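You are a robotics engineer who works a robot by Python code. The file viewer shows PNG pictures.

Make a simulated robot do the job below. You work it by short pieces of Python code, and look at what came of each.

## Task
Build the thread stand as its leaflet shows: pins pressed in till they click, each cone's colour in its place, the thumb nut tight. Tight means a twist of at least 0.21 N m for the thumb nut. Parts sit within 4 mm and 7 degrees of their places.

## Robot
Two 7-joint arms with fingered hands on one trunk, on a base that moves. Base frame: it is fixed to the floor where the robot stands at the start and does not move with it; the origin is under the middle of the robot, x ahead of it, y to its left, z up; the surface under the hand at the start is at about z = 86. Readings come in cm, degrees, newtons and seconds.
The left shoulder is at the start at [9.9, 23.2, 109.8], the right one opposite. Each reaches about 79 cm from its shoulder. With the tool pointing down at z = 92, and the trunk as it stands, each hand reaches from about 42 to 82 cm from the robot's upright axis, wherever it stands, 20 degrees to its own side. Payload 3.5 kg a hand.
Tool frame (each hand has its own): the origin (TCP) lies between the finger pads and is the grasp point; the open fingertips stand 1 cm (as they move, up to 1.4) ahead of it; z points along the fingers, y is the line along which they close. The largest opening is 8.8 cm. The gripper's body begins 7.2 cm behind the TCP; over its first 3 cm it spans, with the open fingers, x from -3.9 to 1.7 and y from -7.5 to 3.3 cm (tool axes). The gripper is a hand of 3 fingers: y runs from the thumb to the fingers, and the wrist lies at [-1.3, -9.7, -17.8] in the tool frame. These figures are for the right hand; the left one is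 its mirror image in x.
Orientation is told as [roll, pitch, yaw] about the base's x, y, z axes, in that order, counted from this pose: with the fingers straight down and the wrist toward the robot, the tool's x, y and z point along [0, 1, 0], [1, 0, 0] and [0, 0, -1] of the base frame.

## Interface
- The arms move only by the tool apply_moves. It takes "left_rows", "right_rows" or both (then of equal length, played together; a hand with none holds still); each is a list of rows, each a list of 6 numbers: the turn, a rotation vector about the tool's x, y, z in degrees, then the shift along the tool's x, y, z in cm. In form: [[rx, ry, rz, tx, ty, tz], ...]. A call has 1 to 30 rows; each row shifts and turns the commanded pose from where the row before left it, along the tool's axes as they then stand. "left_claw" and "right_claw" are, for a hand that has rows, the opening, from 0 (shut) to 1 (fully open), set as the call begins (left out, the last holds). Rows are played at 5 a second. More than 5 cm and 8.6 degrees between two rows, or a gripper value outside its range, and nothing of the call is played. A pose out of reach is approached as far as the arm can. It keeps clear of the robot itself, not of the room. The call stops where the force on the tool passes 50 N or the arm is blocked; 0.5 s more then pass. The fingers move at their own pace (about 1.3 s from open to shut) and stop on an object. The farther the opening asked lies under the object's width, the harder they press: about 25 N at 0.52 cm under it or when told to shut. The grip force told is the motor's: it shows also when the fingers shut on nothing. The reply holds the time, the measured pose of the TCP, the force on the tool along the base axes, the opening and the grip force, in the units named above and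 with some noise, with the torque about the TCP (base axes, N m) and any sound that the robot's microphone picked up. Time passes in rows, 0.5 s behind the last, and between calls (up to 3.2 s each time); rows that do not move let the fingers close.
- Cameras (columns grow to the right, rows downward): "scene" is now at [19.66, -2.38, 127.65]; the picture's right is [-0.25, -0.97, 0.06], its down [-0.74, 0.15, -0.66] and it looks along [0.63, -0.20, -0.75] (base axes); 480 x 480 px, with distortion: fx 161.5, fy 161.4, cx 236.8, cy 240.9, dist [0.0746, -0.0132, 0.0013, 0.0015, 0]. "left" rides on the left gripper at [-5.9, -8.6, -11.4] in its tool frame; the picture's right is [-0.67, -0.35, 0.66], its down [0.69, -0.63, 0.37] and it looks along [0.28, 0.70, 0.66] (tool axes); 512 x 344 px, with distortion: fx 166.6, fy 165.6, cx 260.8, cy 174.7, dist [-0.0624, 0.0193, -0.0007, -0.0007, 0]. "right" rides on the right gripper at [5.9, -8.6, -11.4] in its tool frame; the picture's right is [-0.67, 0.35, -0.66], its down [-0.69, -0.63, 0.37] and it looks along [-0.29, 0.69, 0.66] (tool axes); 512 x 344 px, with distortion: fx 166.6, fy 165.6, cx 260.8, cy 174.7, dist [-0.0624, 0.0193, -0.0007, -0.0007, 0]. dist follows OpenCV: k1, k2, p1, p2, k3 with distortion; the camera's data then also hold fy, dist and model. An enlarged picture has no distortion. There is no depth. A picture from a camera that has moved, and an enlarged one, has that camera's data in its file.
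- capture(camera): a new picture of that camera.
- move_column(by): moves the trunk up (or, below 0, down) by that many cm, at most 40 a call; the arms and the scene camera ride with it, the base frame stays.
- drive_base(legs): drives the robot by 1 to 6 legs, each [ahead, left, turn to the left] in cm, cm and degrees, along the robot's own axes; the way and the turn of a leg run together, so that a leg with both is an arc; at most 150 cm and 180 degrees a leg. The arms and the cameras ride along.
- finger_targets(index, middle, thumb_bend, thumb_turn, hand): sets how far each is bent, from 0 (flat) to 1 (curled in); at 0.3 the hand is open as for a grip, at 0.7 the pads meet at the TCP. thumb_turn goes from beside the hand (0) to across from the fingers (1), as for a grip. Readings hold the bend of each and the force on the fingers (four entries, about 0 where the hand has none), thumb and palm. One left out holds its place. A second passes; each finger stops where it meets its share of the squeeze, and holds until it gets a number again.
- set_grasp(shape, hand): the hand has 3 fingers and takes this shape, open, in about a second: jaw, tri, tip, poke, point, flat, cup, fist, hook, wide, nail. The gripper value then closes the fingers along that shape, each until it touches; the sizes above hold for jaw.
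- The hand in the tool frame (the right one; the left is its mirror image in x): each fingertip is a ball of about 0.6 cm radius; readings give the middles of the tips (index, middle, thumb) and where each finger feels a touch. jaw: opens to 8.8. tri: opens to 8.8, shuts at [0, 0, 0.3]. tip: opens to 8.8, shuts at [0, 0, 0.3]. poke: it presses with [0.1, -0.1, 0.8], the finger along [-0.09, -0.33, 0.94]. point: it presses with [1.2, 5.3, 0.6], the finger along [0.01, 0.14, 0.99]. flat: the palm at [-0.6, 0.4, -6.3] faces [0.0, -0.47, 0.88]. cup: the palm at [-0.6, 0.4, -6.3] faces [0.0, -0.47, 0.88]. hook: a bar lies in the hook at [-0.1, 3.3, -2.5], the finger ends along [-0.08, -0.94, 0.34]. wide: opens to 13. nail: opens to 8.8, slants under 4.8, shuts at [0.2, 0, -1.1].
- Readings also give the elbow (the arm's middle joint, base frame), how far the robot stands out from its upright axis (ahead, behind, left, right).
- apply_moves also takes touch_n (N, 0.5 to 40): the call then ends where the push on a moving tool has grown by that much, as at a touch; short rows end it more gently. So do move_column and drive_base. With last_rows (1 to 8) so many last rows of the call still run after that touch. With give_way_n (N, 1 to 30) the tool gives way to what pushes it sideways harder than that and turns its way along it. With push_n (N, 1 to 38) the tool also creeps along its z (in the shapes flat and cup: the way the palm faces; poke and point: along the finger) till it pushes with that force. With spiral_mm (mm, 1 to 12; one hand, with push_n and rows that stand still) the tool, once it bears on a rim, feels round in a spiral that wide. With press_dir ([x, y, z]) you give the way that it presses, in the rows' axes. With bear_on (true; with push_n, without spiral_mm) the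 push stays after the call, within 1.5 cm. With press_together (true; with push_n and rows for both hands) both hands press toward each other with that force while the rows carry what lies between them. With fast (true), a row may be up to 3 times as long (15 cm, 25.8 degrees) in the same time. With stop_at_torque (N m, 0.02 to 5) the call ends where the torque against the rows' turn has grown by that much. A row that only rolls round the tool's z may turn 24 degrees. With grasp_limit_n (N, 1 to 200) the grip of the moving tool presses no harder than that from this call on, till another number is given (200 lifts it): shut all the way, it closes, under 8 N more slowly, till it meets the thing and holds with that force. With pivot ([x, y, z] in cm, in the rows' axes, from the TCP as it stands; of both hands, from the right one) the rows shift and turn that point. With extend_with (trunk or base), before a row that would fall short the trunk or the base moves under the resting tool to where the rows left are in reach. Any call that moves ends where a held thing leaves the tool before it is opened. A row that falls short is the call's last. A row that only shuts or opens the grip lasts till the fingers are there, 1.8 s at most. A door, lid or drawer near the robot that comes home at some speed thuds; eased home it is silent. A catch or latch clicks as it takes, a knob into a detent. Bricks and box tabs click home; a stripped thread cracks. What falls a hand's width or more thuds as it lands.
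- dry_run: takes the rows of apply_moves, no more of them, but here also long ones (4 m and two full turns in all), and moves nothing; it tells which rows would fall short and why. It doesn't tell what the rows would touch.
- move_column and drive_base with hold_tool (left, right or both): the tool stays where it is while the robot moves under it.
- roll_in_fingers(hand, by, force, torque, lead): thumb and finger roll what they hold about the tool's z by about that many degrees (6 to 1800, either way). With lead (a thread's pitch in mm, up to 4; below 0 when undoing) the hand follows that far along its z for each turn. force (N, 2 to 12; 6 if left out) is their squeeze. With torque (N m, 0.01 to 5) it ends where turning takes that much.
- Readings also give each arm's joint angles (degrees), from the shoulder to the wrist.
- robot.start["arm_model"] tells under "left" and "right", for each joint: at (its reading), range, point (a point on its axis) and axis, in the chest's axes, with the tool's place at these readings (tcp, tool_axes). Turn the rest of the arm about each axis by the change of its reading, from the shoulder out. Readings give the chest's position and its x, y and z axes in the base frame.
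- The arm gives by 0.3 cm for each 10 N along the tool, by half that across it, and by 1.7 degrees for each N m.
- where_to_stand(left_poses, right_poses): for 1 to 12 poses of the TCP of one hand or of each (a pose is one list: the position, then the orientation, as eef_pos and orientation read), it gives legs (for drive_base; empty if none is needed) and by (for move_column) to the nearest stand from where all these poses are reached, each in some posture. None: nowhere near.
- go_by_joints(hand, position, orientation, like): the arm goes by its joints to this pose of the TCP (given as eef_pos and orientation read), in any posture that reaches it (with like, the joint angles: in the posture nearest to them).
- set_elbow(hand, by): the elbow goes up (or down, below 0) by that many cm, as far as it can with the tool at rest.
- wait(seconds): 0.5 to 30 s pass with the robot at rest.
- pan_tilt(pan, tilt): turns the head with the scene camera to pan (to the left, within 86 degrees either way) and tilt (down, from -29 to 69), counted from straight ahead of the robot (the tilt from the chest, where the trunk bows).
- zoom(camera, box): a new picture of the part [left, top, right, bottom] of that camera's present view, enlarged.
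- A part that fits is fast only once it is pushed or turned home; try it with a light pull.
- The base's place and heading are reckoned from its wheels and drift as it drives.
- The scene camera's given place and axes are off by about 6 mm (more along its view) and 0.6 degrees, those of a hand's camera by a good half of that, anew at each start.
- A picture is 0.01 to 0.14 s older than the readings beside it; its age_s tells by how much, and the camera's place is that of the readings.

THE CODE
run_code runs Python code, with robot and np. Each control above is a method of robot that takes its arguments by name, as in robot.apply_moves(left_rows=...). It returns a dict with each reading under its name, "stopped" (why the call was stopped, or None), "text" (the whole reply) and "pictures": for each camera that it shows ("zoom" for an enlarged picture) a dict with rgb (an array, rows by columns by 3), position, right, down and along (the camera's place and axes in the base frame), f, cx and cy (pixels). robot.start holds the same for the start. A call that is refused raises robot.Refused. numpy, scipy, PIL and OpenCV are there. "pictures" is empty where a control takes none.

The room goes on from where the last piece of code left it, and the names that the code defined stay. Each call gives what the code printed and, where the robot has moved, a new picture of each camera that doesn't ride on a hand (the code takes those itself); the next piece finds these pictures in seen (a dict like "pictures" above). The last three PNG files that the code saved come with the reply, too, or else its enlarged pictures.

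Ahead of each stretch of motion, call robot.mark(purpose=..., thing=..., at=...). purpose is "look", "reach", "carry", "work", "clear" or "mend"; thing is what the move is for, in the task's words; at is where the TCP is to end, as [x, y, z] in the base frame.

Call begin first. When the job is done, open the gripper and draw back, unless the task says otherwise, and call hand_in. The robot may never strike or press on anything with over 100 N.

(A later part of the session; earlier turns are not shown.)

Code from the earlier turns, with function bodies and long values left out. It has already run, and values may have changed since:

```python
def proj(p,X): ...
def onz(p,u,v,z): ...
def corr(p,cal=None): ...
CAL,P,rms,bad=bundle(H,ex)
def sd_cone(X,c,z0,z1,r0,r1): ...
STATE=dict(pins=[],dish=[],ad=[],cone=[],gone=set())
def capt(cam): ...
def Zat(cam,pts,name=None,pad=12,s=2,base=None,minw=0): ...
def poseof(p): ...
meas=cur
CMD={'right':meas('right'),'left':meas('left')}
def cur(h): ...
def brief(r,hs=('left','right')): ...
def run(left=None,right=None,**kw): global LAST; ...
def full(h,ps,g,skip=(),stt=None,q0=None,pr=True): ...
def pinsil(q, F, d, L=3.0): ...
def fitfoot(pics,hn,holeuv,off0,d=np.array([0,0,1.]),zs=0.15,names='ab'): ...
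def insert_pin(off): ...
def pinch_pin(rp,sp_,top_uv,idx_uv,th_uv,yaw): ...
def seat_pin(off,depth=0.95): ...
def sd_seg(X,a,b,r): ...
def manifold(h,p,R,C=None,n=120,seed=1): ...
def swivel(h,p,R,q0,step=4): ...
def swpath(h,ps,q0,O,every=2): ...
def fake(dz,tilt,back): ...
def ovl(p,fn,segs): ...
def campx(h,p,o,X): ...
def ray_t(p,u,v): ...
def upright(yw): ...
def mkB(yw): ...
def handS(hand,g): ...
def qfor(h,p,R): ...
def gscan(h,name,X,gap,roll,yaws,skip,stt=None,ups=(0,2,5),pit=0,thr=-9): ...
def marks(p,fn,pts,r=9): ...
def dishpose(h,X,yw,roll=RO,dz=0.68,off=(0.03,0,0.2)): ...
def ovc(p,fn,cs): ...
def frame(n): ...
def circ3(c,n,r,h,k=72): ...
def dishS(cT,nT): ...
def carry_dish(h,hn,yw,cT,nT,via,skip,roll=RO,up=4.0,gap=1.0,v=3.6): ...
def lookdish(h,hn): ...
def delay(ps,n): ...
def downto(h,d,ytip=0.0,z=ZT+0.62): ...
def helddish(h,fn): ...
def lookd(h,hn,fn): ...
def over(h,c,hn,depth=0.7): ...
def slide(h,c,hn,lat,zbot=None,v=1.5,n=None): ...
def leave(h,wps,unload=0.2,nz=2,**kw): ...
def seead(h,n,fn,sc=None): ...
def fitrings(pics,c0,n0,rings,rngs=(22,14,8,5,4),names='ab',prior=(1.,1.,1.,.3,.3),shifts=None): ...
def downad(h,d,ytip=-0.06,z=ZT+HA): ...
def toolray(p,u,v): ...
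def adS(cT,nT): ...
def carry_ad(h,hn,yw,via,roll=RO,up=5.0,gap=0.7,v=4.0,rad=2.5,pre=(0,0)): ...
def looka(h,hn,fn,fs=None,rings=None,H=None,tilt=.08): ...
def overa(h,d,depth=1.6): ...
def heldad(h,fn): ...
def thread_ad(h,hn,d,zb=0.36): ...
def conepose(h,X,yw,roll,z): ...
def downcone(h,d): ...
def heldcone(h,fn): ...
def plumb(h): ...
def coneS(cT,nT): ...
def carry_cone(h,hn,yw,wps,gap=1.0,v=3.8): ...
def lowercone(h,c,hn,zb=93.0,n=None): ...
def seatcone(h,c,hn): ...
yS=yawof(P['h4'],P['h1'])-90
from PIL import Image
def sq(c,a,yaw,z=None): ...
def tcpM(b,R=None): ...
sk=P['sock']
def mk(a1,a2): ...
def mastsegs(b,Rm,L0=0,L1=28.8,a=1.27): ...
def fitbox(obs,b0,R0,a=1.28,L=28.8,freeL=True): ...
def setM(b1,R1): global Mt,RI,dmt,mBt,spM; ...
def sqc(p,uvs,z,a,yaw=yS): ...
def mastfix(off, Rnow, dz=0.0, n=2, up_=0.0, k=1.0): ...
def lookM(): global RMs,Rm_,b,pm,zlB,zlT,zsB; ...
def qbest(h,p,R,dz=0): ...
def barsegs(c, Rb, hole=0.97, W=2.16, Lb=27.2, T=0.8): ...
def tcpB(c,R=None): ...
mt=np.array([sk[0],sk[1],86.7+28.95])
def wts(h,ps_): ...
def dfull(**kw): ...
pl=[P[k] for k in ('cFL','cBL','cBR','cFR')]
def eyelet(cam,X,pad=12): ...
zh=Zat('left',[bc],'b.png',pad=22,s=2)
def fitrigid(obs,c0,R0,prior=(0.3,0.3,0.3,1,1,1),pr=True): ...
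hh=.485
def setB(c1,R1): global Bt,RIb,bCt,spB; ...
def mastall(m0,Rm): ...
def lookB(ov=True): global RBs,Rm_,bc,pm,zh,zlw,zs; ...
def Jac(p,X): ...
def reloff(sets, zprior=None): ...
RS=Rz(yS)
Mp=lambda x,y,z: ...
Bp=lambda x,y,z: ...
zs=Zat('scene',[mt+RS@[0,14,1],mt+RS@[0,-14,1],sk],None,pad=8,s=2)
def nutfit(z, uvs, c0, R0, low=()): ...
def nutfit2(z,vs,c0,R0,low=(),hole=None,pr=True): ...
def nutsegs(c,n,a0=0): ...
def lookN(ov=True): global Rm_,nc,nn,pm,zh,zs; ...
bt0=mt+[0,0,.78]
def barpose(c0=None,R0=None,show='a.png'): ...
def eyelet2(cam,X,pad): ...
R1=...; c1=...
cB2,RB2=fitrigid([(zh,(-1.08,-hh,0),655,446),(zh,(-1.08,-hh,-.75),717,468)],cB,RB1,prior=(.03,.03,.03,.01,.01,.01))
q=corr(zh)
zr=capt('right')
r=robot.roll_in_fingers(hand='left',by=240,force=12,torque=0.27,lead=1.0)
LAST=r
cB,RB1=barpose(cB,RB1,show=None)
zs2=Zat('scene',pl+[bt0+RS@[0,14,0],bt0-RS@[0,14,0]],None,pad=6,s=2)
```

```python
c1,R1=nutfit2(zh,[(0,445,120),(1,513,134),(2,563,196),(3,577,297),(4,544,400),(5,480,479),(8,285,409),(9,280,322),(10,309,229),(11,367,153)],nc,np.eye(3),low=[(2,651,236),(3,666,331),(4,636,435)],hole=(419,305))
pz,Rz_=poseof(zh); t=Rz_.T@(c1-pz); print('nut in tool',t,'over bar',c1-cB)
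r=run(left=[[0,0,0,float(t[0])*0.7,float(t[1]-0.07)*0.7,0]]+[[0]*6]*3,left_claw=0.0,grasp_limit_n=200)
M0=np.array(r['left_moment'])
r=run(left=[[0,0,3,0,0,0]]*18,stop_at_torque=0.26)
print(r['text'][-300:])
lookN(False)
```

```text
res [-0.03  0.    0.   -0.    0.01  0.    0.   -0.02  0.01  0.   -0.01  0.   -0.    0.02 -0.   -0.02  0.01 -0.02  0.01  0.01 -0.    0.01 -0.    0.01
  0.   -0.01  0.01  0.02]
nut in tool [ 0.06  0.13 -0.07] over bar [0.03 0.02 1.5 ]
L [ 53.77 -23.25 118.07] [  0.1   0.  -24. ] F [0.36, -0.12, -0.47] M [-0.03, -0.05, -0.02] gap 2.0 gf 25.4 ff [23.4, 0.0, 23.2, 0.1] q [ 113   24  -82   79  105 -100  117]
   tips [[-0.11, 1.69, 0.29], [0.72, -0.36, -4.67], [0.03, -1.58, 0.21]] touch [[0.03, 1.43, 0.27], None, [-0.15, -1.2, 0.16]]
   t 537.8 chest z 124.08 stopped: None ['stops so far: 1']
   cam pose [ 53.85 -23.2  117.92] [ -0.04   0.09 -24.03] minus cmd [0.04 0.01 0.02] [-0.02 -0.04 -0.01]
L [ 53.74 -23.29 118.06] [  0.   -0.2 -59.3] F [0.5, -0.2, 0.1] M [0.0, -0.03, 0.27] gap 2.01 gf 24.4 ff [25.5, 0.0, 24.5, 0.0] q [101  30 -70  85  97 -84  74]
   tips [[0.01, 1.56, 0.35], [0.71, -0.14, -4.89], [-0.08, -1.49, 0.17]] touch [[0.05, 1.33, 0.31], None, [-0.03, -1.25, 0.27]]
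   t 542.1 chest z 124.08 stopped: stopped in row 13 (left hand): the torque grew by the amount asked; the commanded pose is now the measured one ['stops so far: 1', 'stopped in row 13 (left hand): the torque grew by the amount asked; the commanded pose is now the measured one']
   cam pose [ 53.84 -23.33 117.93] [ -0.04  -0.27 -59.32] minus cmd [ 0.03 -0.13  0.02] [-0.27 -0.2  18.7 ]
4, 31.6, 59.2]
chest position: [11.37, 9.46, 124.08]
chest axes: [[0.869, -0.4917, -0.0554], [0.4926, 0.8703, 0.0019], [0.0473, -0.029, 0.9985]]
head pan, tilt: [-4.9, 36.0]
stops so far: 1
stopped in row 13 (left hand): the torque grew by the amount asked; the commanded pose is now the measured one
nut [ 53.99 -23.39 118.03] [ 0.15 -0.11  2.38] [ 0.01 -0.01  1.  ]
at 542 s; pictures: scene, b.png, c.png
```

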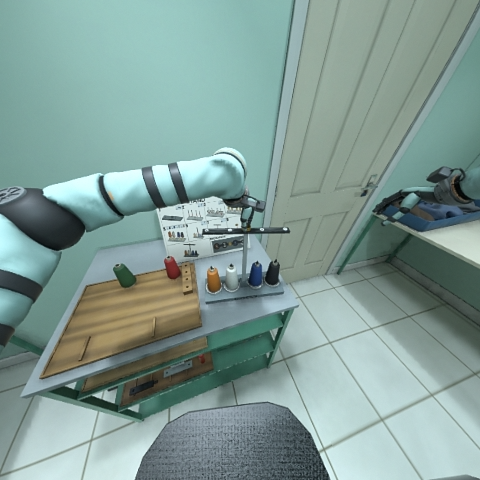

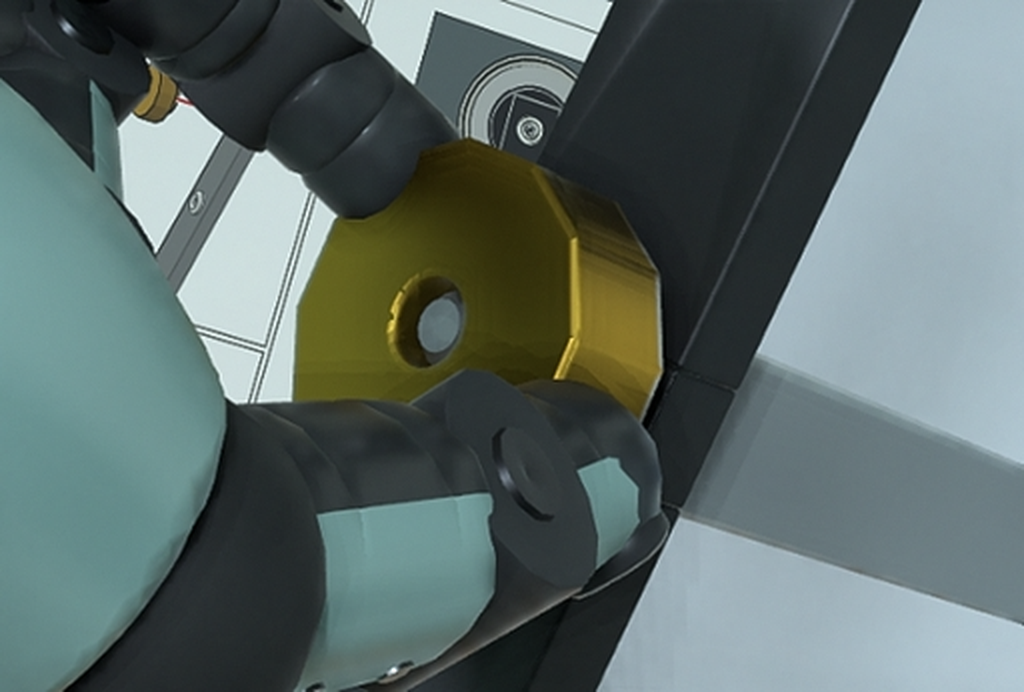

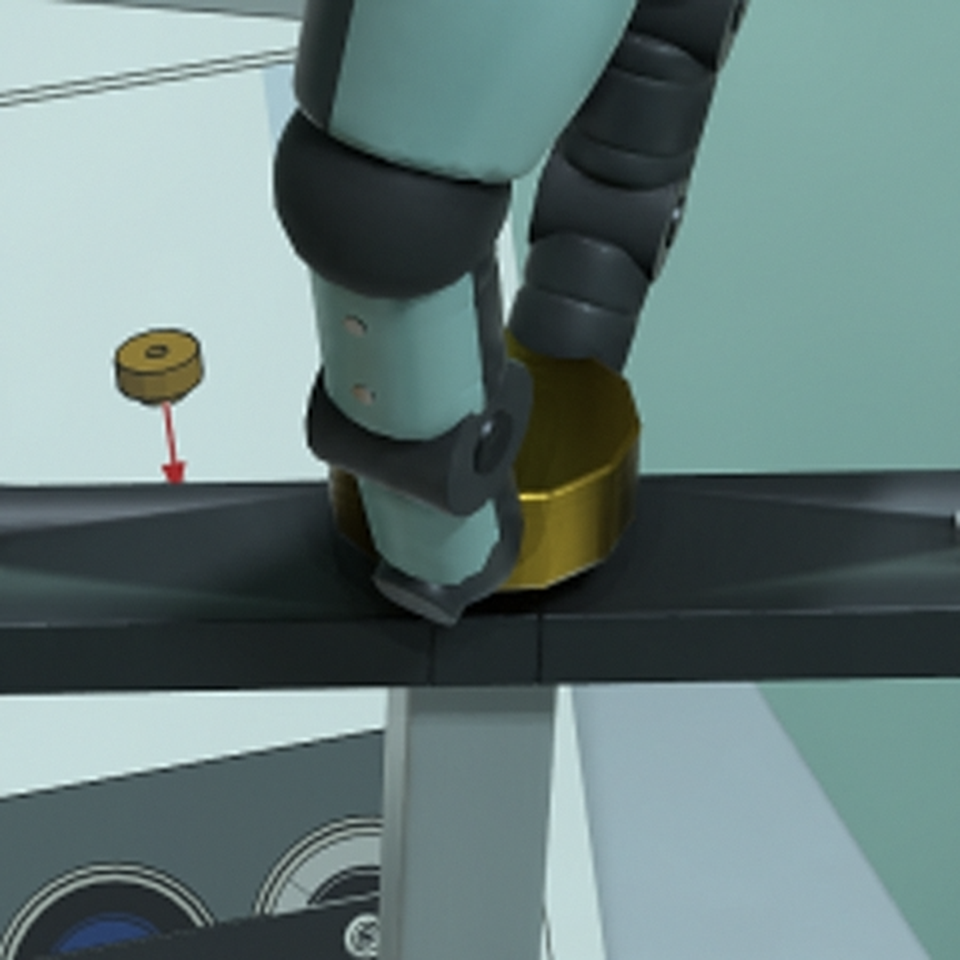

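```python
cB,RB1=barpose(cB,RB1,show=None)
zs2=Zat('scene',pl+[bt0+RS@[0,14,0],bt0-RS@[0,14,0]],None,pad=6,s=2); ovl(zs2,'a.png',[(pl[i],pl[(i+1)%4]) for i in range(4)]+barsegs(bt0,RS,Lb=26.9,T=.75))
zk=Zat('left',[sk],None,pad=12,s=2); ovl(zk,'b.png',sq(sk,2.65,yS))
zm=Zat('left',[mt-[0,0,1],mt-[0,0,7]],None,pad=16,s=2); ovl(zm,'c.png',mastsegs(mt-[0,0,10],RS,L1=10,a=1.32))
print([l for l in LAST['text'].split('\n') if 'moment' in l or 'sound' in l or 'heard' in l])
```

```text
res [ 0.03 -0.    0.03 -0.07  0.   -0.02 -0.02 -0.01 -0.01 -0.01 -0.02  0.   -0.06  0.01]
bar [ 53.89 -23.29 116.44] rot vs row [ 0.29 -0.01 -6.05]
['left_moment: [0.0, -0.03, 0.27]', 'right_moment: [-0.01, 0.0, 0.01]']
at 542 s; pictures: a.png, b.png, c.png
```

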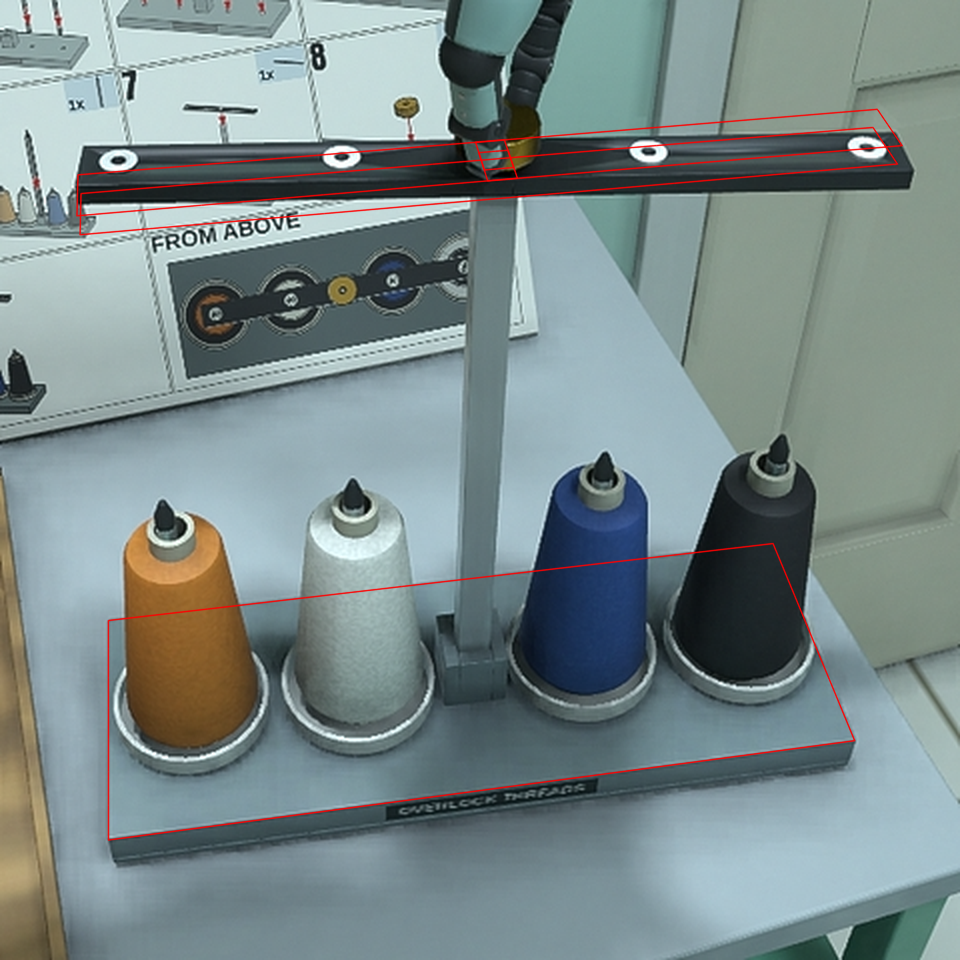

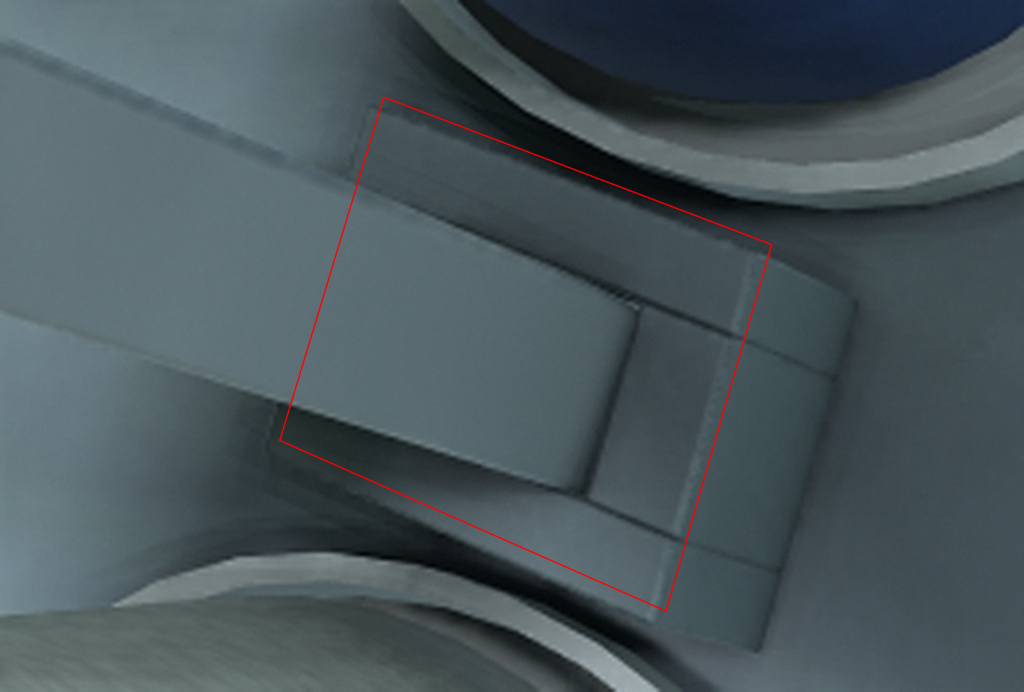

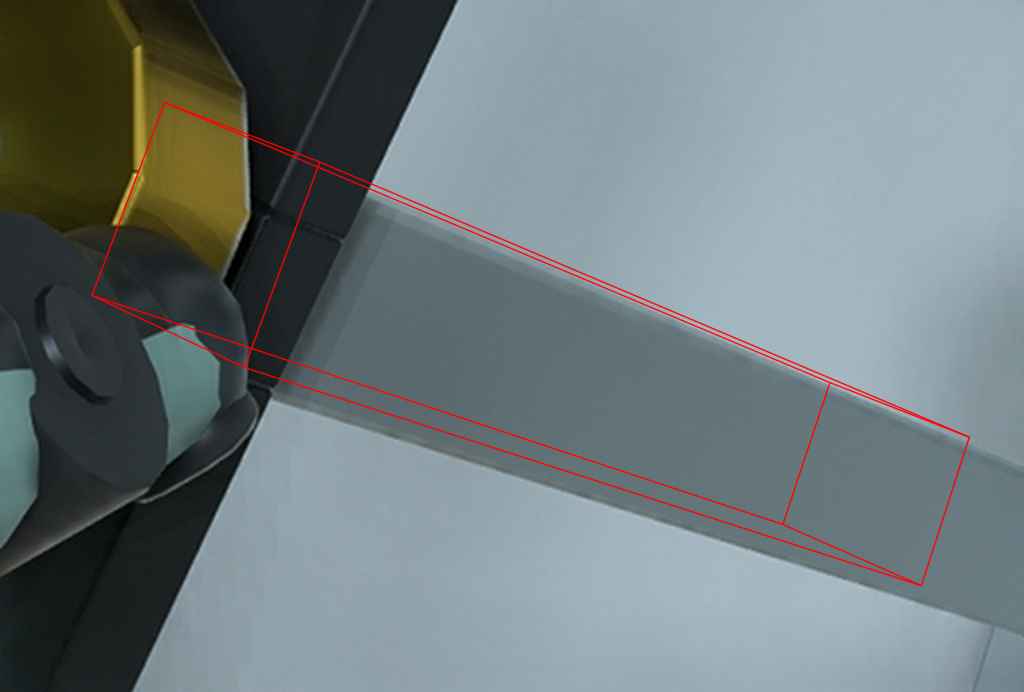

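```python
r=robot.wait(seconds=0.6); LAST=r; brief(r,['left']); print([k for k in r if 'mean' in k or 'moment' in k])
```

```text
L [ 53.75 -23.29 118.06] [  0.   -0.2 -59.3] F [0.58, -0.67, -0.26] M [0.02, -0.02, 0.27] gap 2.0 gf 25.4 ff [24.9, 0.0, 24.0, 0.1] q [101  30 -70  85  97 -84  74]
   tips [[0.01, 1.56, 0.35], [0.71, -0.14, -4.89], [-0.07, -1.54, 0.2]] touch [[-0.02, 1.38, 0.22], None, [0.04, -1.22, 0.1]]
   t 542.8 chest z 124.08 stopped: None ['stops so far: 1']
['left_mean force', 'left_moment', 'right_mean force', 'right_moment']
at 543 s; pictures: scene
```

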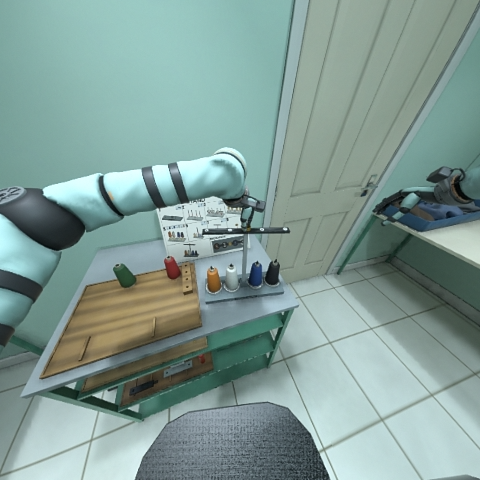

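```python
robot.mark(purpose='work',thing='bar',at=[float(x) for x in cur('left')[0]])
r=run(left=[[0,0,-1.5,0,0,0]]*3)
cB,RB1=barpose(cB,RB1,show=None)
lookN(False)
```

```text
L [ 53.76 -23.31 118.14] [ -0.1  -0.5 -54.8] F [-1.3, -0.5, 1.4] M [0.02, -0.02, 0.24] gap 2.0 gf 25.1 ff [23.8, 0.0, 23.7, 0.0] q [102  30 -71  85  97 -85  80]
   tips [[0.01, 1.56, 0.35], [0.71, -0.14, -4.89], [0.17, -1.58, 0.25]] touch [[-0.02, 1.42, 0.35], None, [0.19, -1.17, 0.24]]
   t 544.3 chest z 124.08 stopped: None ['stops so far: 1']
   cam pose [ 53.88 -23.3  117.87] [ -0.1   -0.41 -54.87] minus cmd [ 0.04  0.03 -0.06] [-0.14 -0.04 -0.05]
res [ 0.04 -0.    0.05 -0.12  0.   -0.06 -0.03 -0.02 -0.03 -0.01 -0.04  0.01 -0.09  0.03]
bar [ 53.95 -23.25 116.42] rot vs row [ 0.34 -0.01 -5.83]
nut [ 54.04 -23.35 117.98] [ 0.19 -0.07  2.33] [ 0.01 -0.01  1.  ]
at 544 s; pictures: scene, b.png, c.png
```

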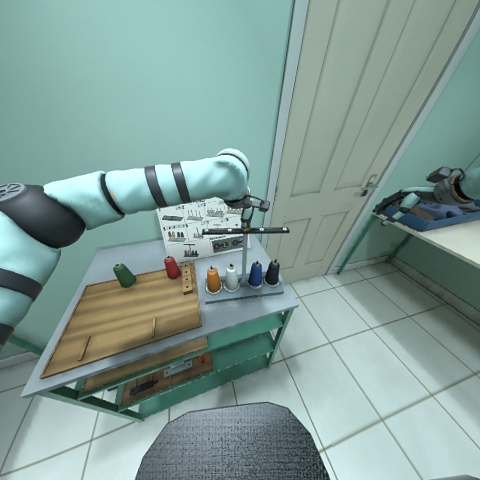

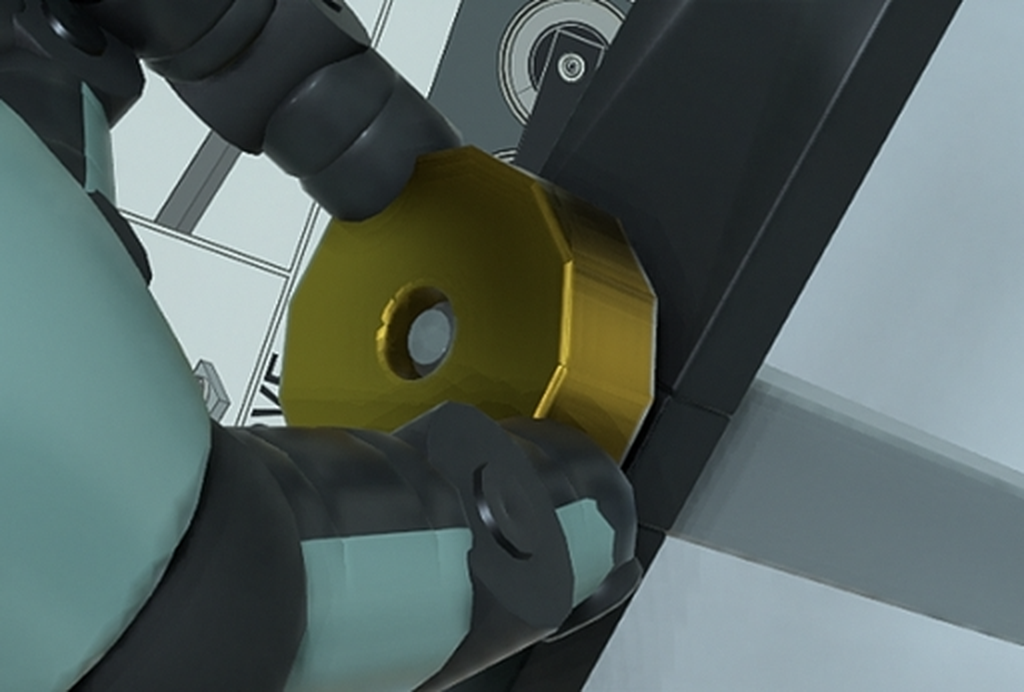

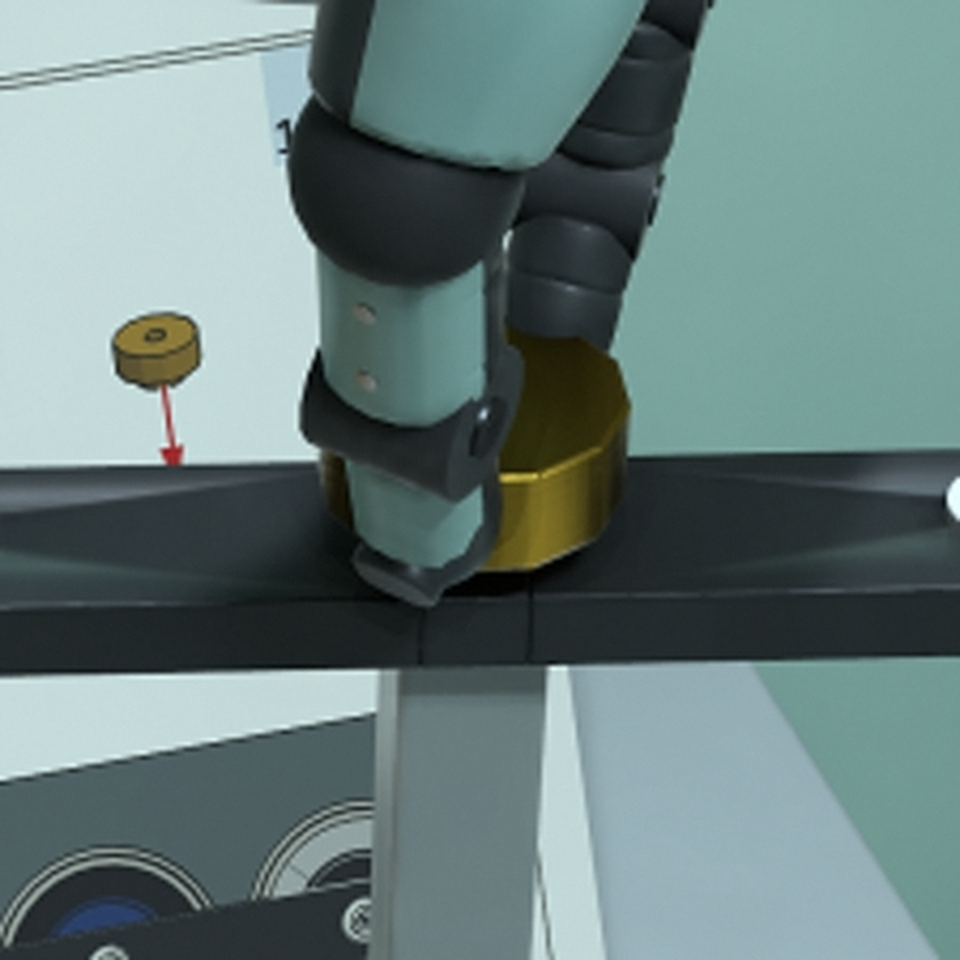

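```python
r=run(left=[[0]*6]*3,left_claw=0.0,grasp_limit_n=5)
cB,RB1=barpose(cB,RB1,show=None)
lookN(False)
```

```text
L [ 53.75 -23.16 118.08] [ -0.1  -0.4 -54.9] F [-0.46, -1.01, 1.58] M [-0.03, 0.02, 0.06] gap 2.24 gf 5.6 ff [6.4, 0.0, 5.6, 0.0] q [102  30 -71  85  97 -85  80]
   tips [[-0.05, 1.69, 0.3], [0.7, -0.13, -4.97], [0.19, -1.66, 0.13]] touch [[0.02, 1.3, 0.34], None, [0.24, -1.32, 0.26]]
   t 545.4 chest z 124.08 stopped: None ['stops so far: 1']
   cam pose [ 53.8  -23.07 117.87] [ -0.1   -0.32 -54.85] minus cmd [-0.04  0.26 -0.06] [-0.07  0.   -0.02]
res [-0.02 -0.02  0.01 -0.17 -0.03 -0.09 -0.08  0.01 -0.04  0.03 -0.03  0.06 -0.06  0.08]
bar [ 53.77 -23.1  116.49] rot vs row [ 0.44 -0.04 -5.21]
nut [ 53.96 -23.12 117.98] [0.12 0.16 2.33] [ 0.01 -0.01  1.  ]
at 545 s; pictures: scene, b.png, c.png
```

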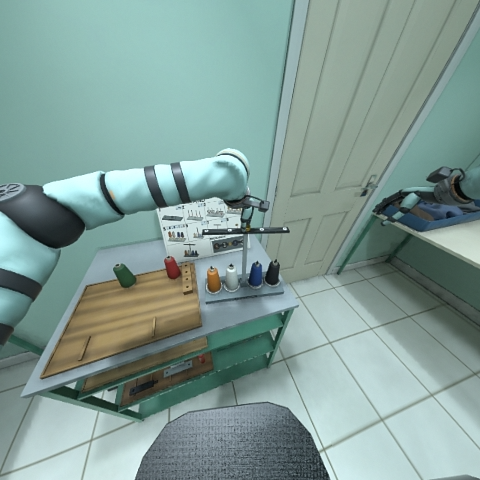

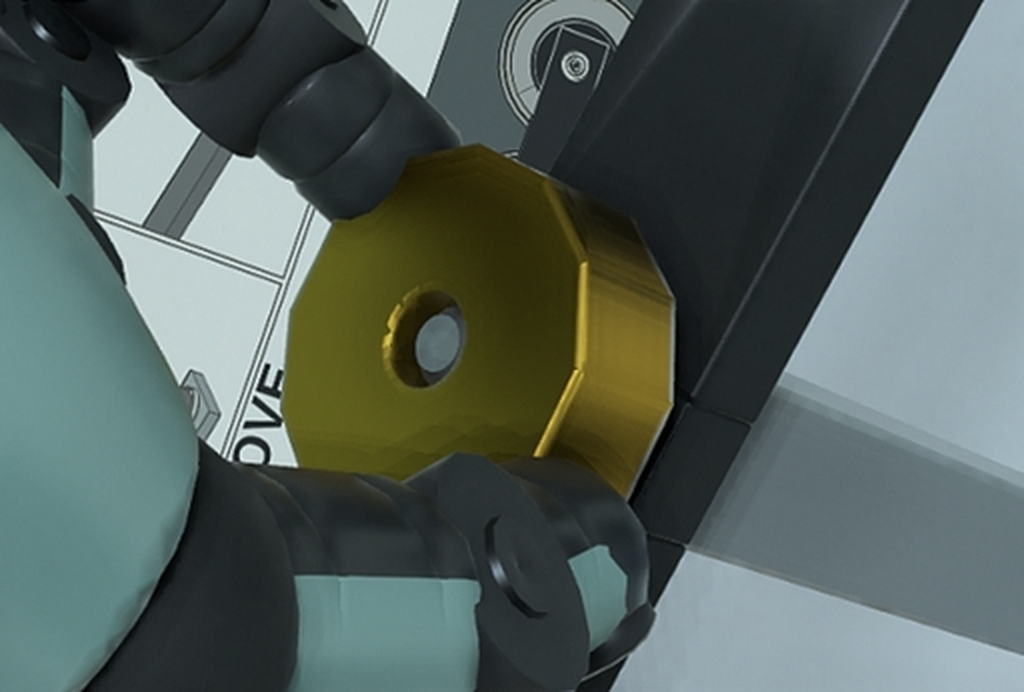

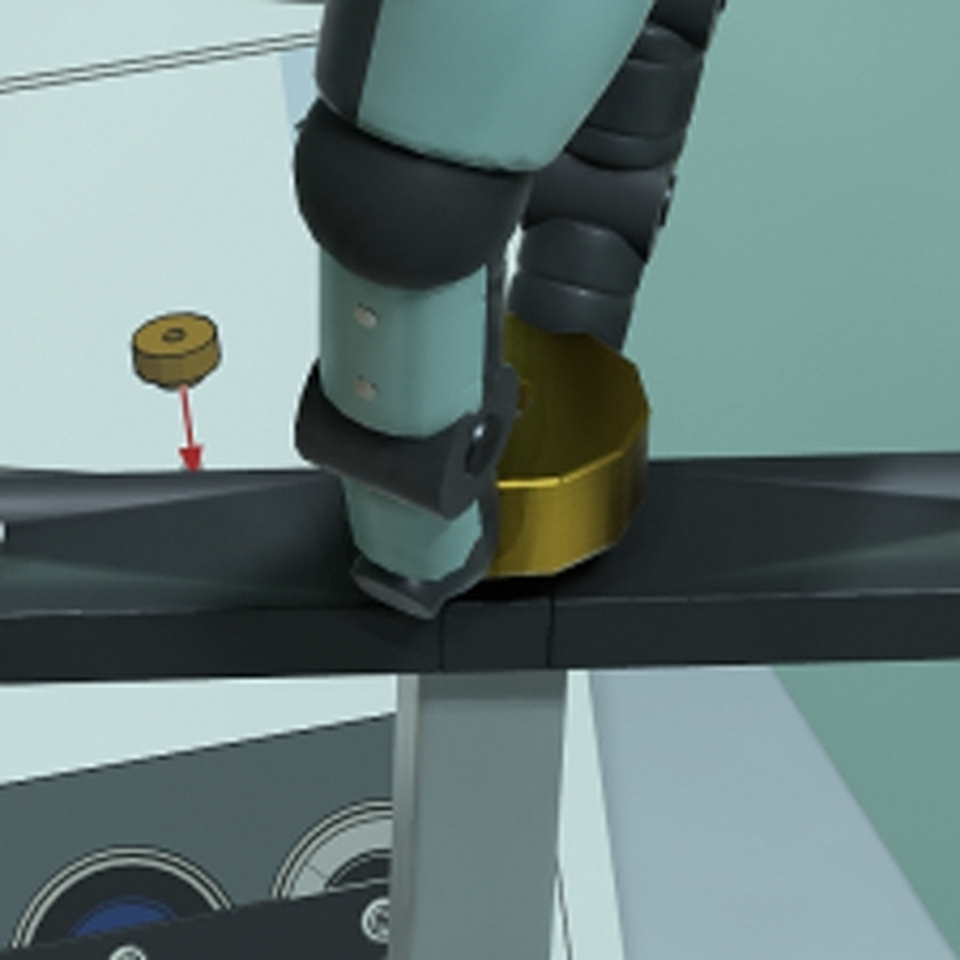

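```python
r=run(left=[[0,0,-1.5,0,0,0]]*7,stop_at_torque=0.12)
cB,RB1=barpose(cB,RB1,show=None)
lookN(False)
```

```text
L [ 53.88 -23.29 117.89] [ -0.2  -0.4 -44.5] F [0.0, 0.3, 1.5] M [-0.03, 0.0, 0.01] gap 2.27 gf 5.1 ff [4.7, 0.0, 4.6, 0.0] q [106  29 -75  84  98 -90  94]
   tips [[-0.05, 1.69, 0.3], [0.79, -0.21, -4.77], [0.19, -1.66, 0.13]] touch [[-0.08, 1.31, 0.29], None, [0.26, -1.32, 0.23]]
   t 547.3 chest z 124.08 stopped: None ['stops so far: 1']
   cam pose [ 53.88 -23.06 117.94] [ -0.21  -0.38 -44.44] minus cmd [0.05 0.27 0.02] [-0.16 -0.01 -0.12]
res [ 0.01 -0.    0.05 -0.12  0.   -0.06 -0.07 -0.   -0.04  0.01 -0.03  0.02 -0.05  0.03]
bar [ 53.85 -23.08 116.52] rot vs row [ 0.22 -0.01 -1.55]
nut [ 54.05 -23.08 118.05] [0.2 0.2 2.4] [ 0.01 -0.01  1.  ]
at 547 s; pictures: scene, b.png, c.png
```

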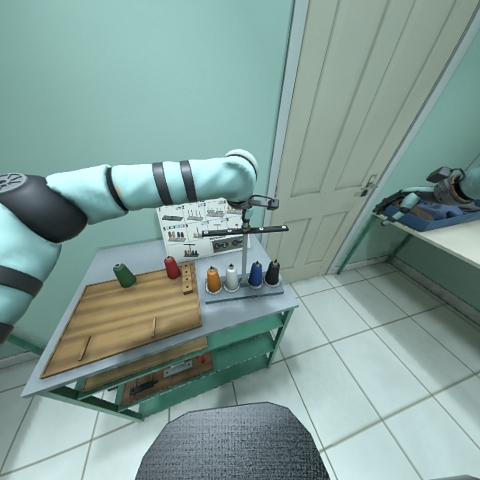

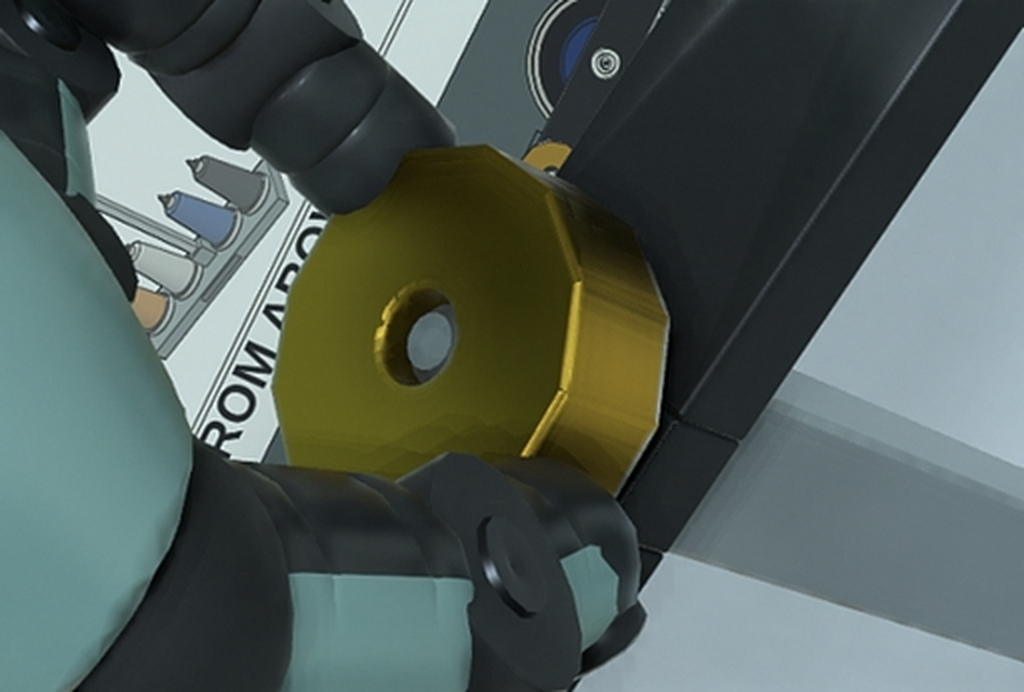

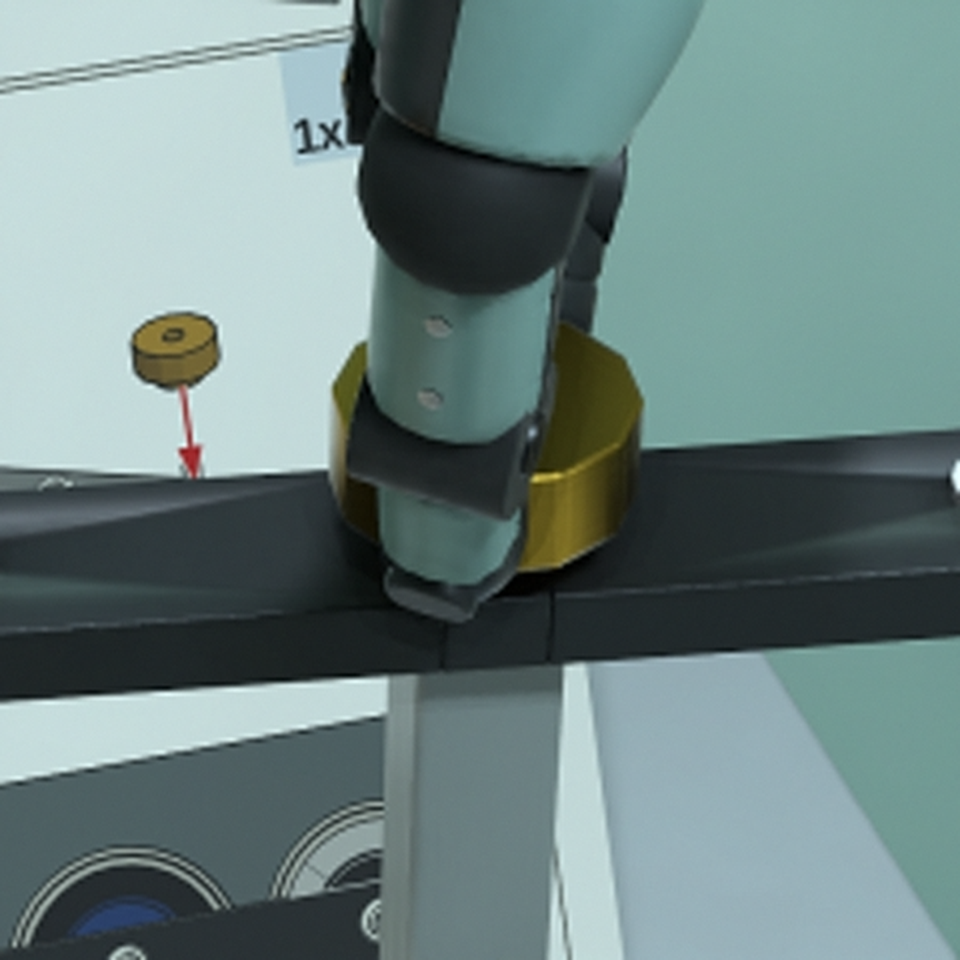

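```python
STATE['extra']['nut@']=lambda X:sd_cone(X,np.r_[sk[:2],0],116.4,118.0,1.4,1.4)
p,R=cur('left'); pE=np.array([53,10,122.])
ps=leave('left',[(p+[0,0,4.5],R,3,2.2),(np.array([54,-6,124.]),[0,0,-35],6),(pE,[0,0,-25])],unload=0.0,nz=2)
full('left',ps,5.5); t=dfull(left=ps); print(t)
assert 'every row' in t
robot.mark(purpose='clear',thing='thumb nut',at=[float(x) for x in pE])
r=run(left=ps,left_claw=0.75)
cB,RB1=barpose(cB,RB1,show=None)
zs2=Zat('scene',pl+[bt0+RS@[0,14,2],bt0+RS@[0,-14,2]],None,pad=6,s=2); ovl(zs2,'a.png',[(pl[i],pl[(i+1)%4]) for i in range(4)]+barsegs(bt0,RS,Lb=26.9,T=.75))
zs=Zat('scene',[mt+[0,0,1.3]],'b.png',pad=10,s=2)
l=capt('left'); Image.fromarray(l['rgb']).resize((1024,688),Image.LANCZOS).save('c.png')
```

```text
left rows 17 hand ((1.2, 'nut@', 25), 0) arm ((10.8, 'nut@'), 0) joint margin (1, 4, 17) ikerr 0.0 end q [ 111   91  -73  143  120 -100  114]
every row is in reach
L [ 53.02  10.18 121.86] [ -0.4  -0.2 -25.3] F [-0.4, -0.5, 0.1] M [0.02, -0.01, 0.04] gap 6.66 gf 0.0 ff [0.1, 0.0, 0.2, 0.1] q [111  92 -74 143 119 -99 113]
   tips [[0.01, 3.92, 0.34], [0.77, -0.23, -4.06], [0.05, -3.96, 0.24]] touch None
   t 552.9 chest z 124.16 stopped: None ['stops so far: 1']
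   cam pose [ 53.14  10.19 121.82] [ -0.19  -0.09 -25.38] minus cmd [ 0.14  0.19 -0.18] [-0.21 -0.   -0.38]
res [-0.01 -0.01  0.01  0.01 -0.01  0.01 -0.    0.    0.   -0.  ]
bar [ 53.89 -23.28 116.45] rot vs row [-0.13  0.01 -2.27]
at 553 s; pictures: scene, a.png, b.png, c.png
```

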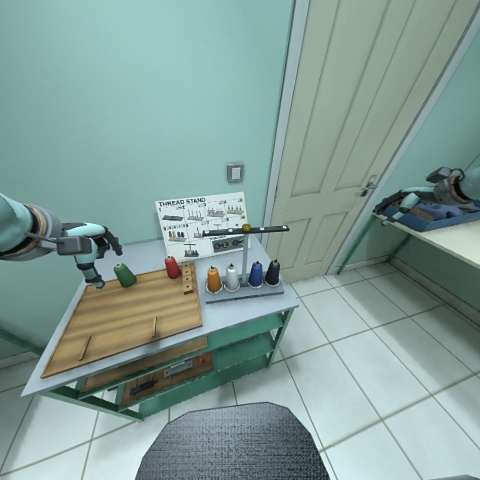

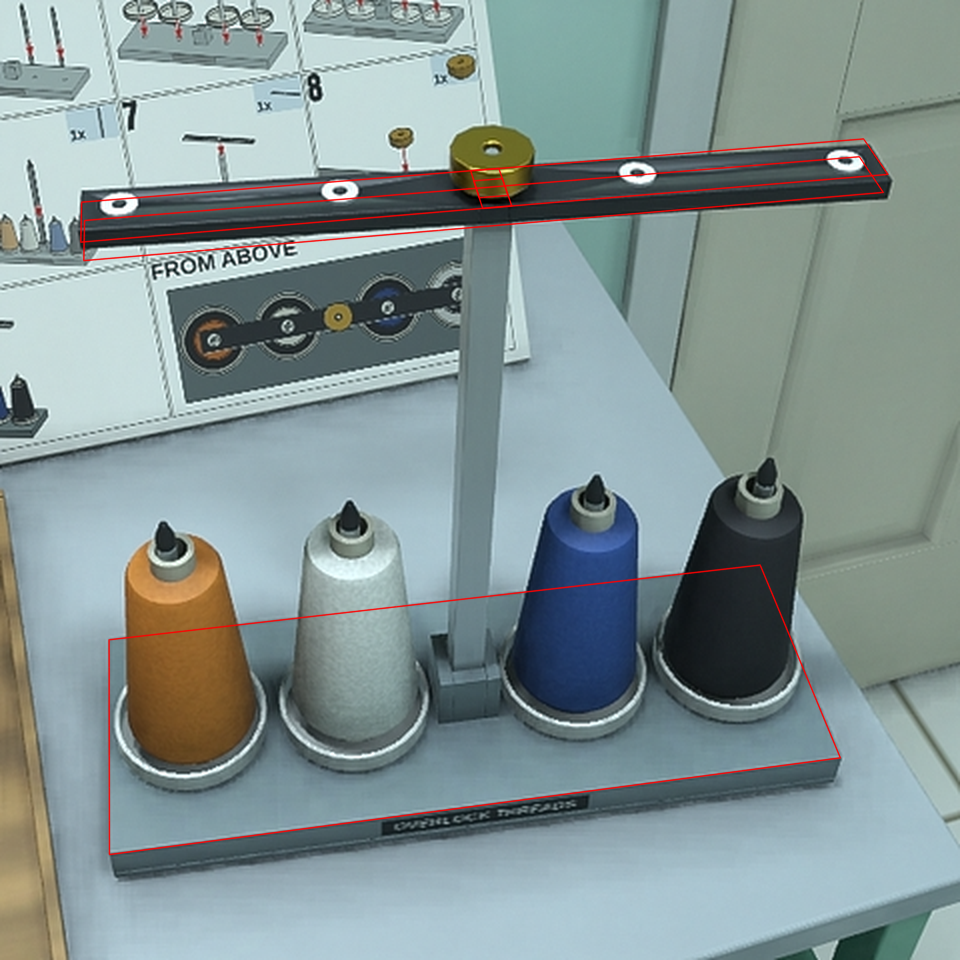

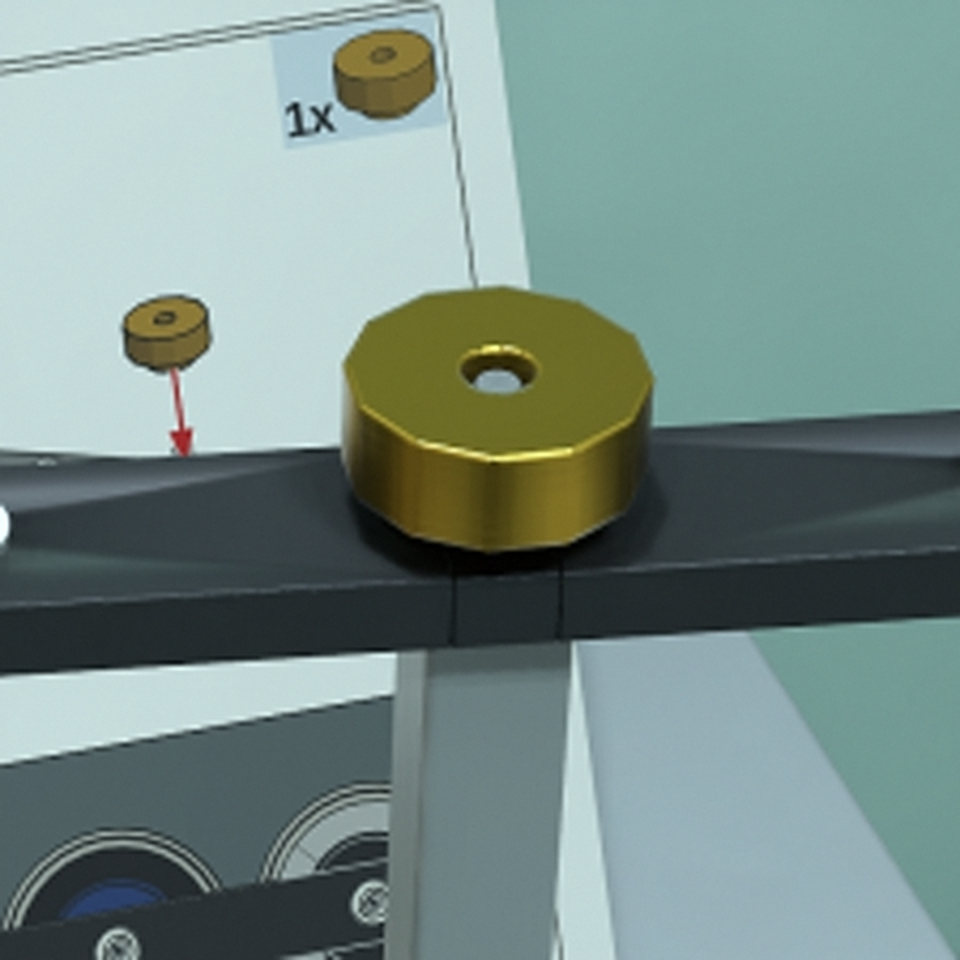

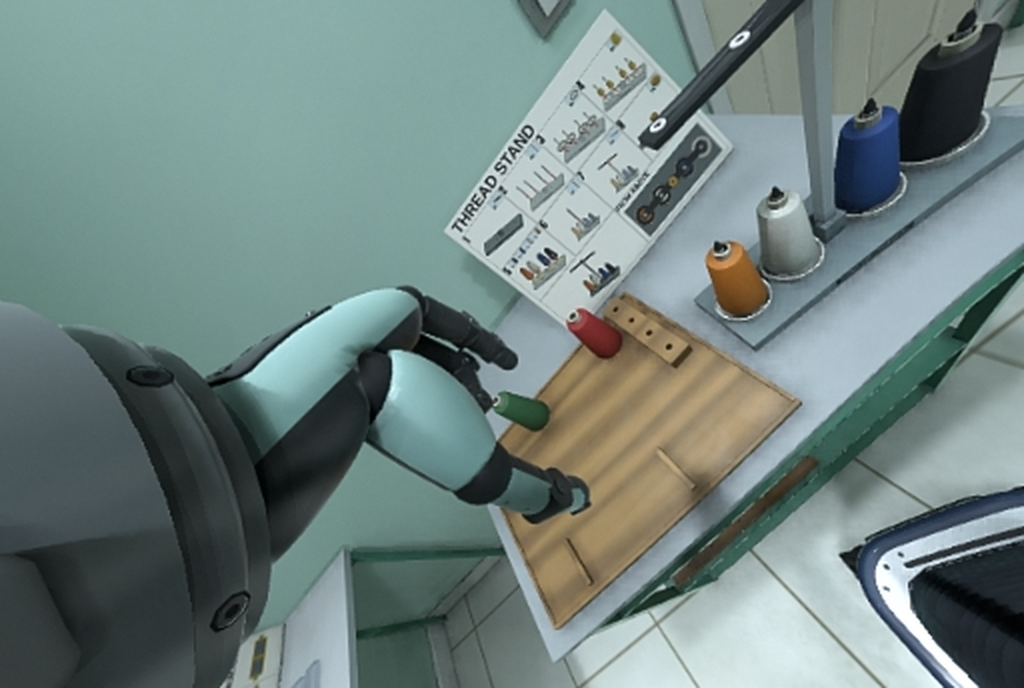

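```python
def ring(c,r,z):
    c_=[np.array([c[0]+r*np.cos(t),c[1]+r*np.sin(t),z]) for t in np.linspace(0,2*np.pi,25)]; return [(c_[i],c_[i+1]) for i in range(24)]
S=[]
for h in ('h1','h2','h3','h4'): S+=ring(P[h],0.95,100.1)+ring(P[h],3.37,89.1)
za=Zat('scene',[P['t1']+[0,3,1],P['t4']+[0,-3,1],P['cFL'],P['cFR']],None,pad=3,s=2); ovl(za,'a.png',S)
zb2=Zat('left',[P['t1'],P['t4'],P['h1']+[-3,3,0],P['h4']],None,pad=10,s=2); ovl(zb2,'b.png',S)
zt2=Zat('scene',[P['green'],P['red'],P['trayBR'],np.array([52,30,87.])],None,pad=10,s=2); ovl(zt2,'c.png',ring(P['green'],0.95,98.28)+ring(P['red'],0.95,98.26))
```

```text
at 553 s; pictures: a.png, b.png, c.png
```

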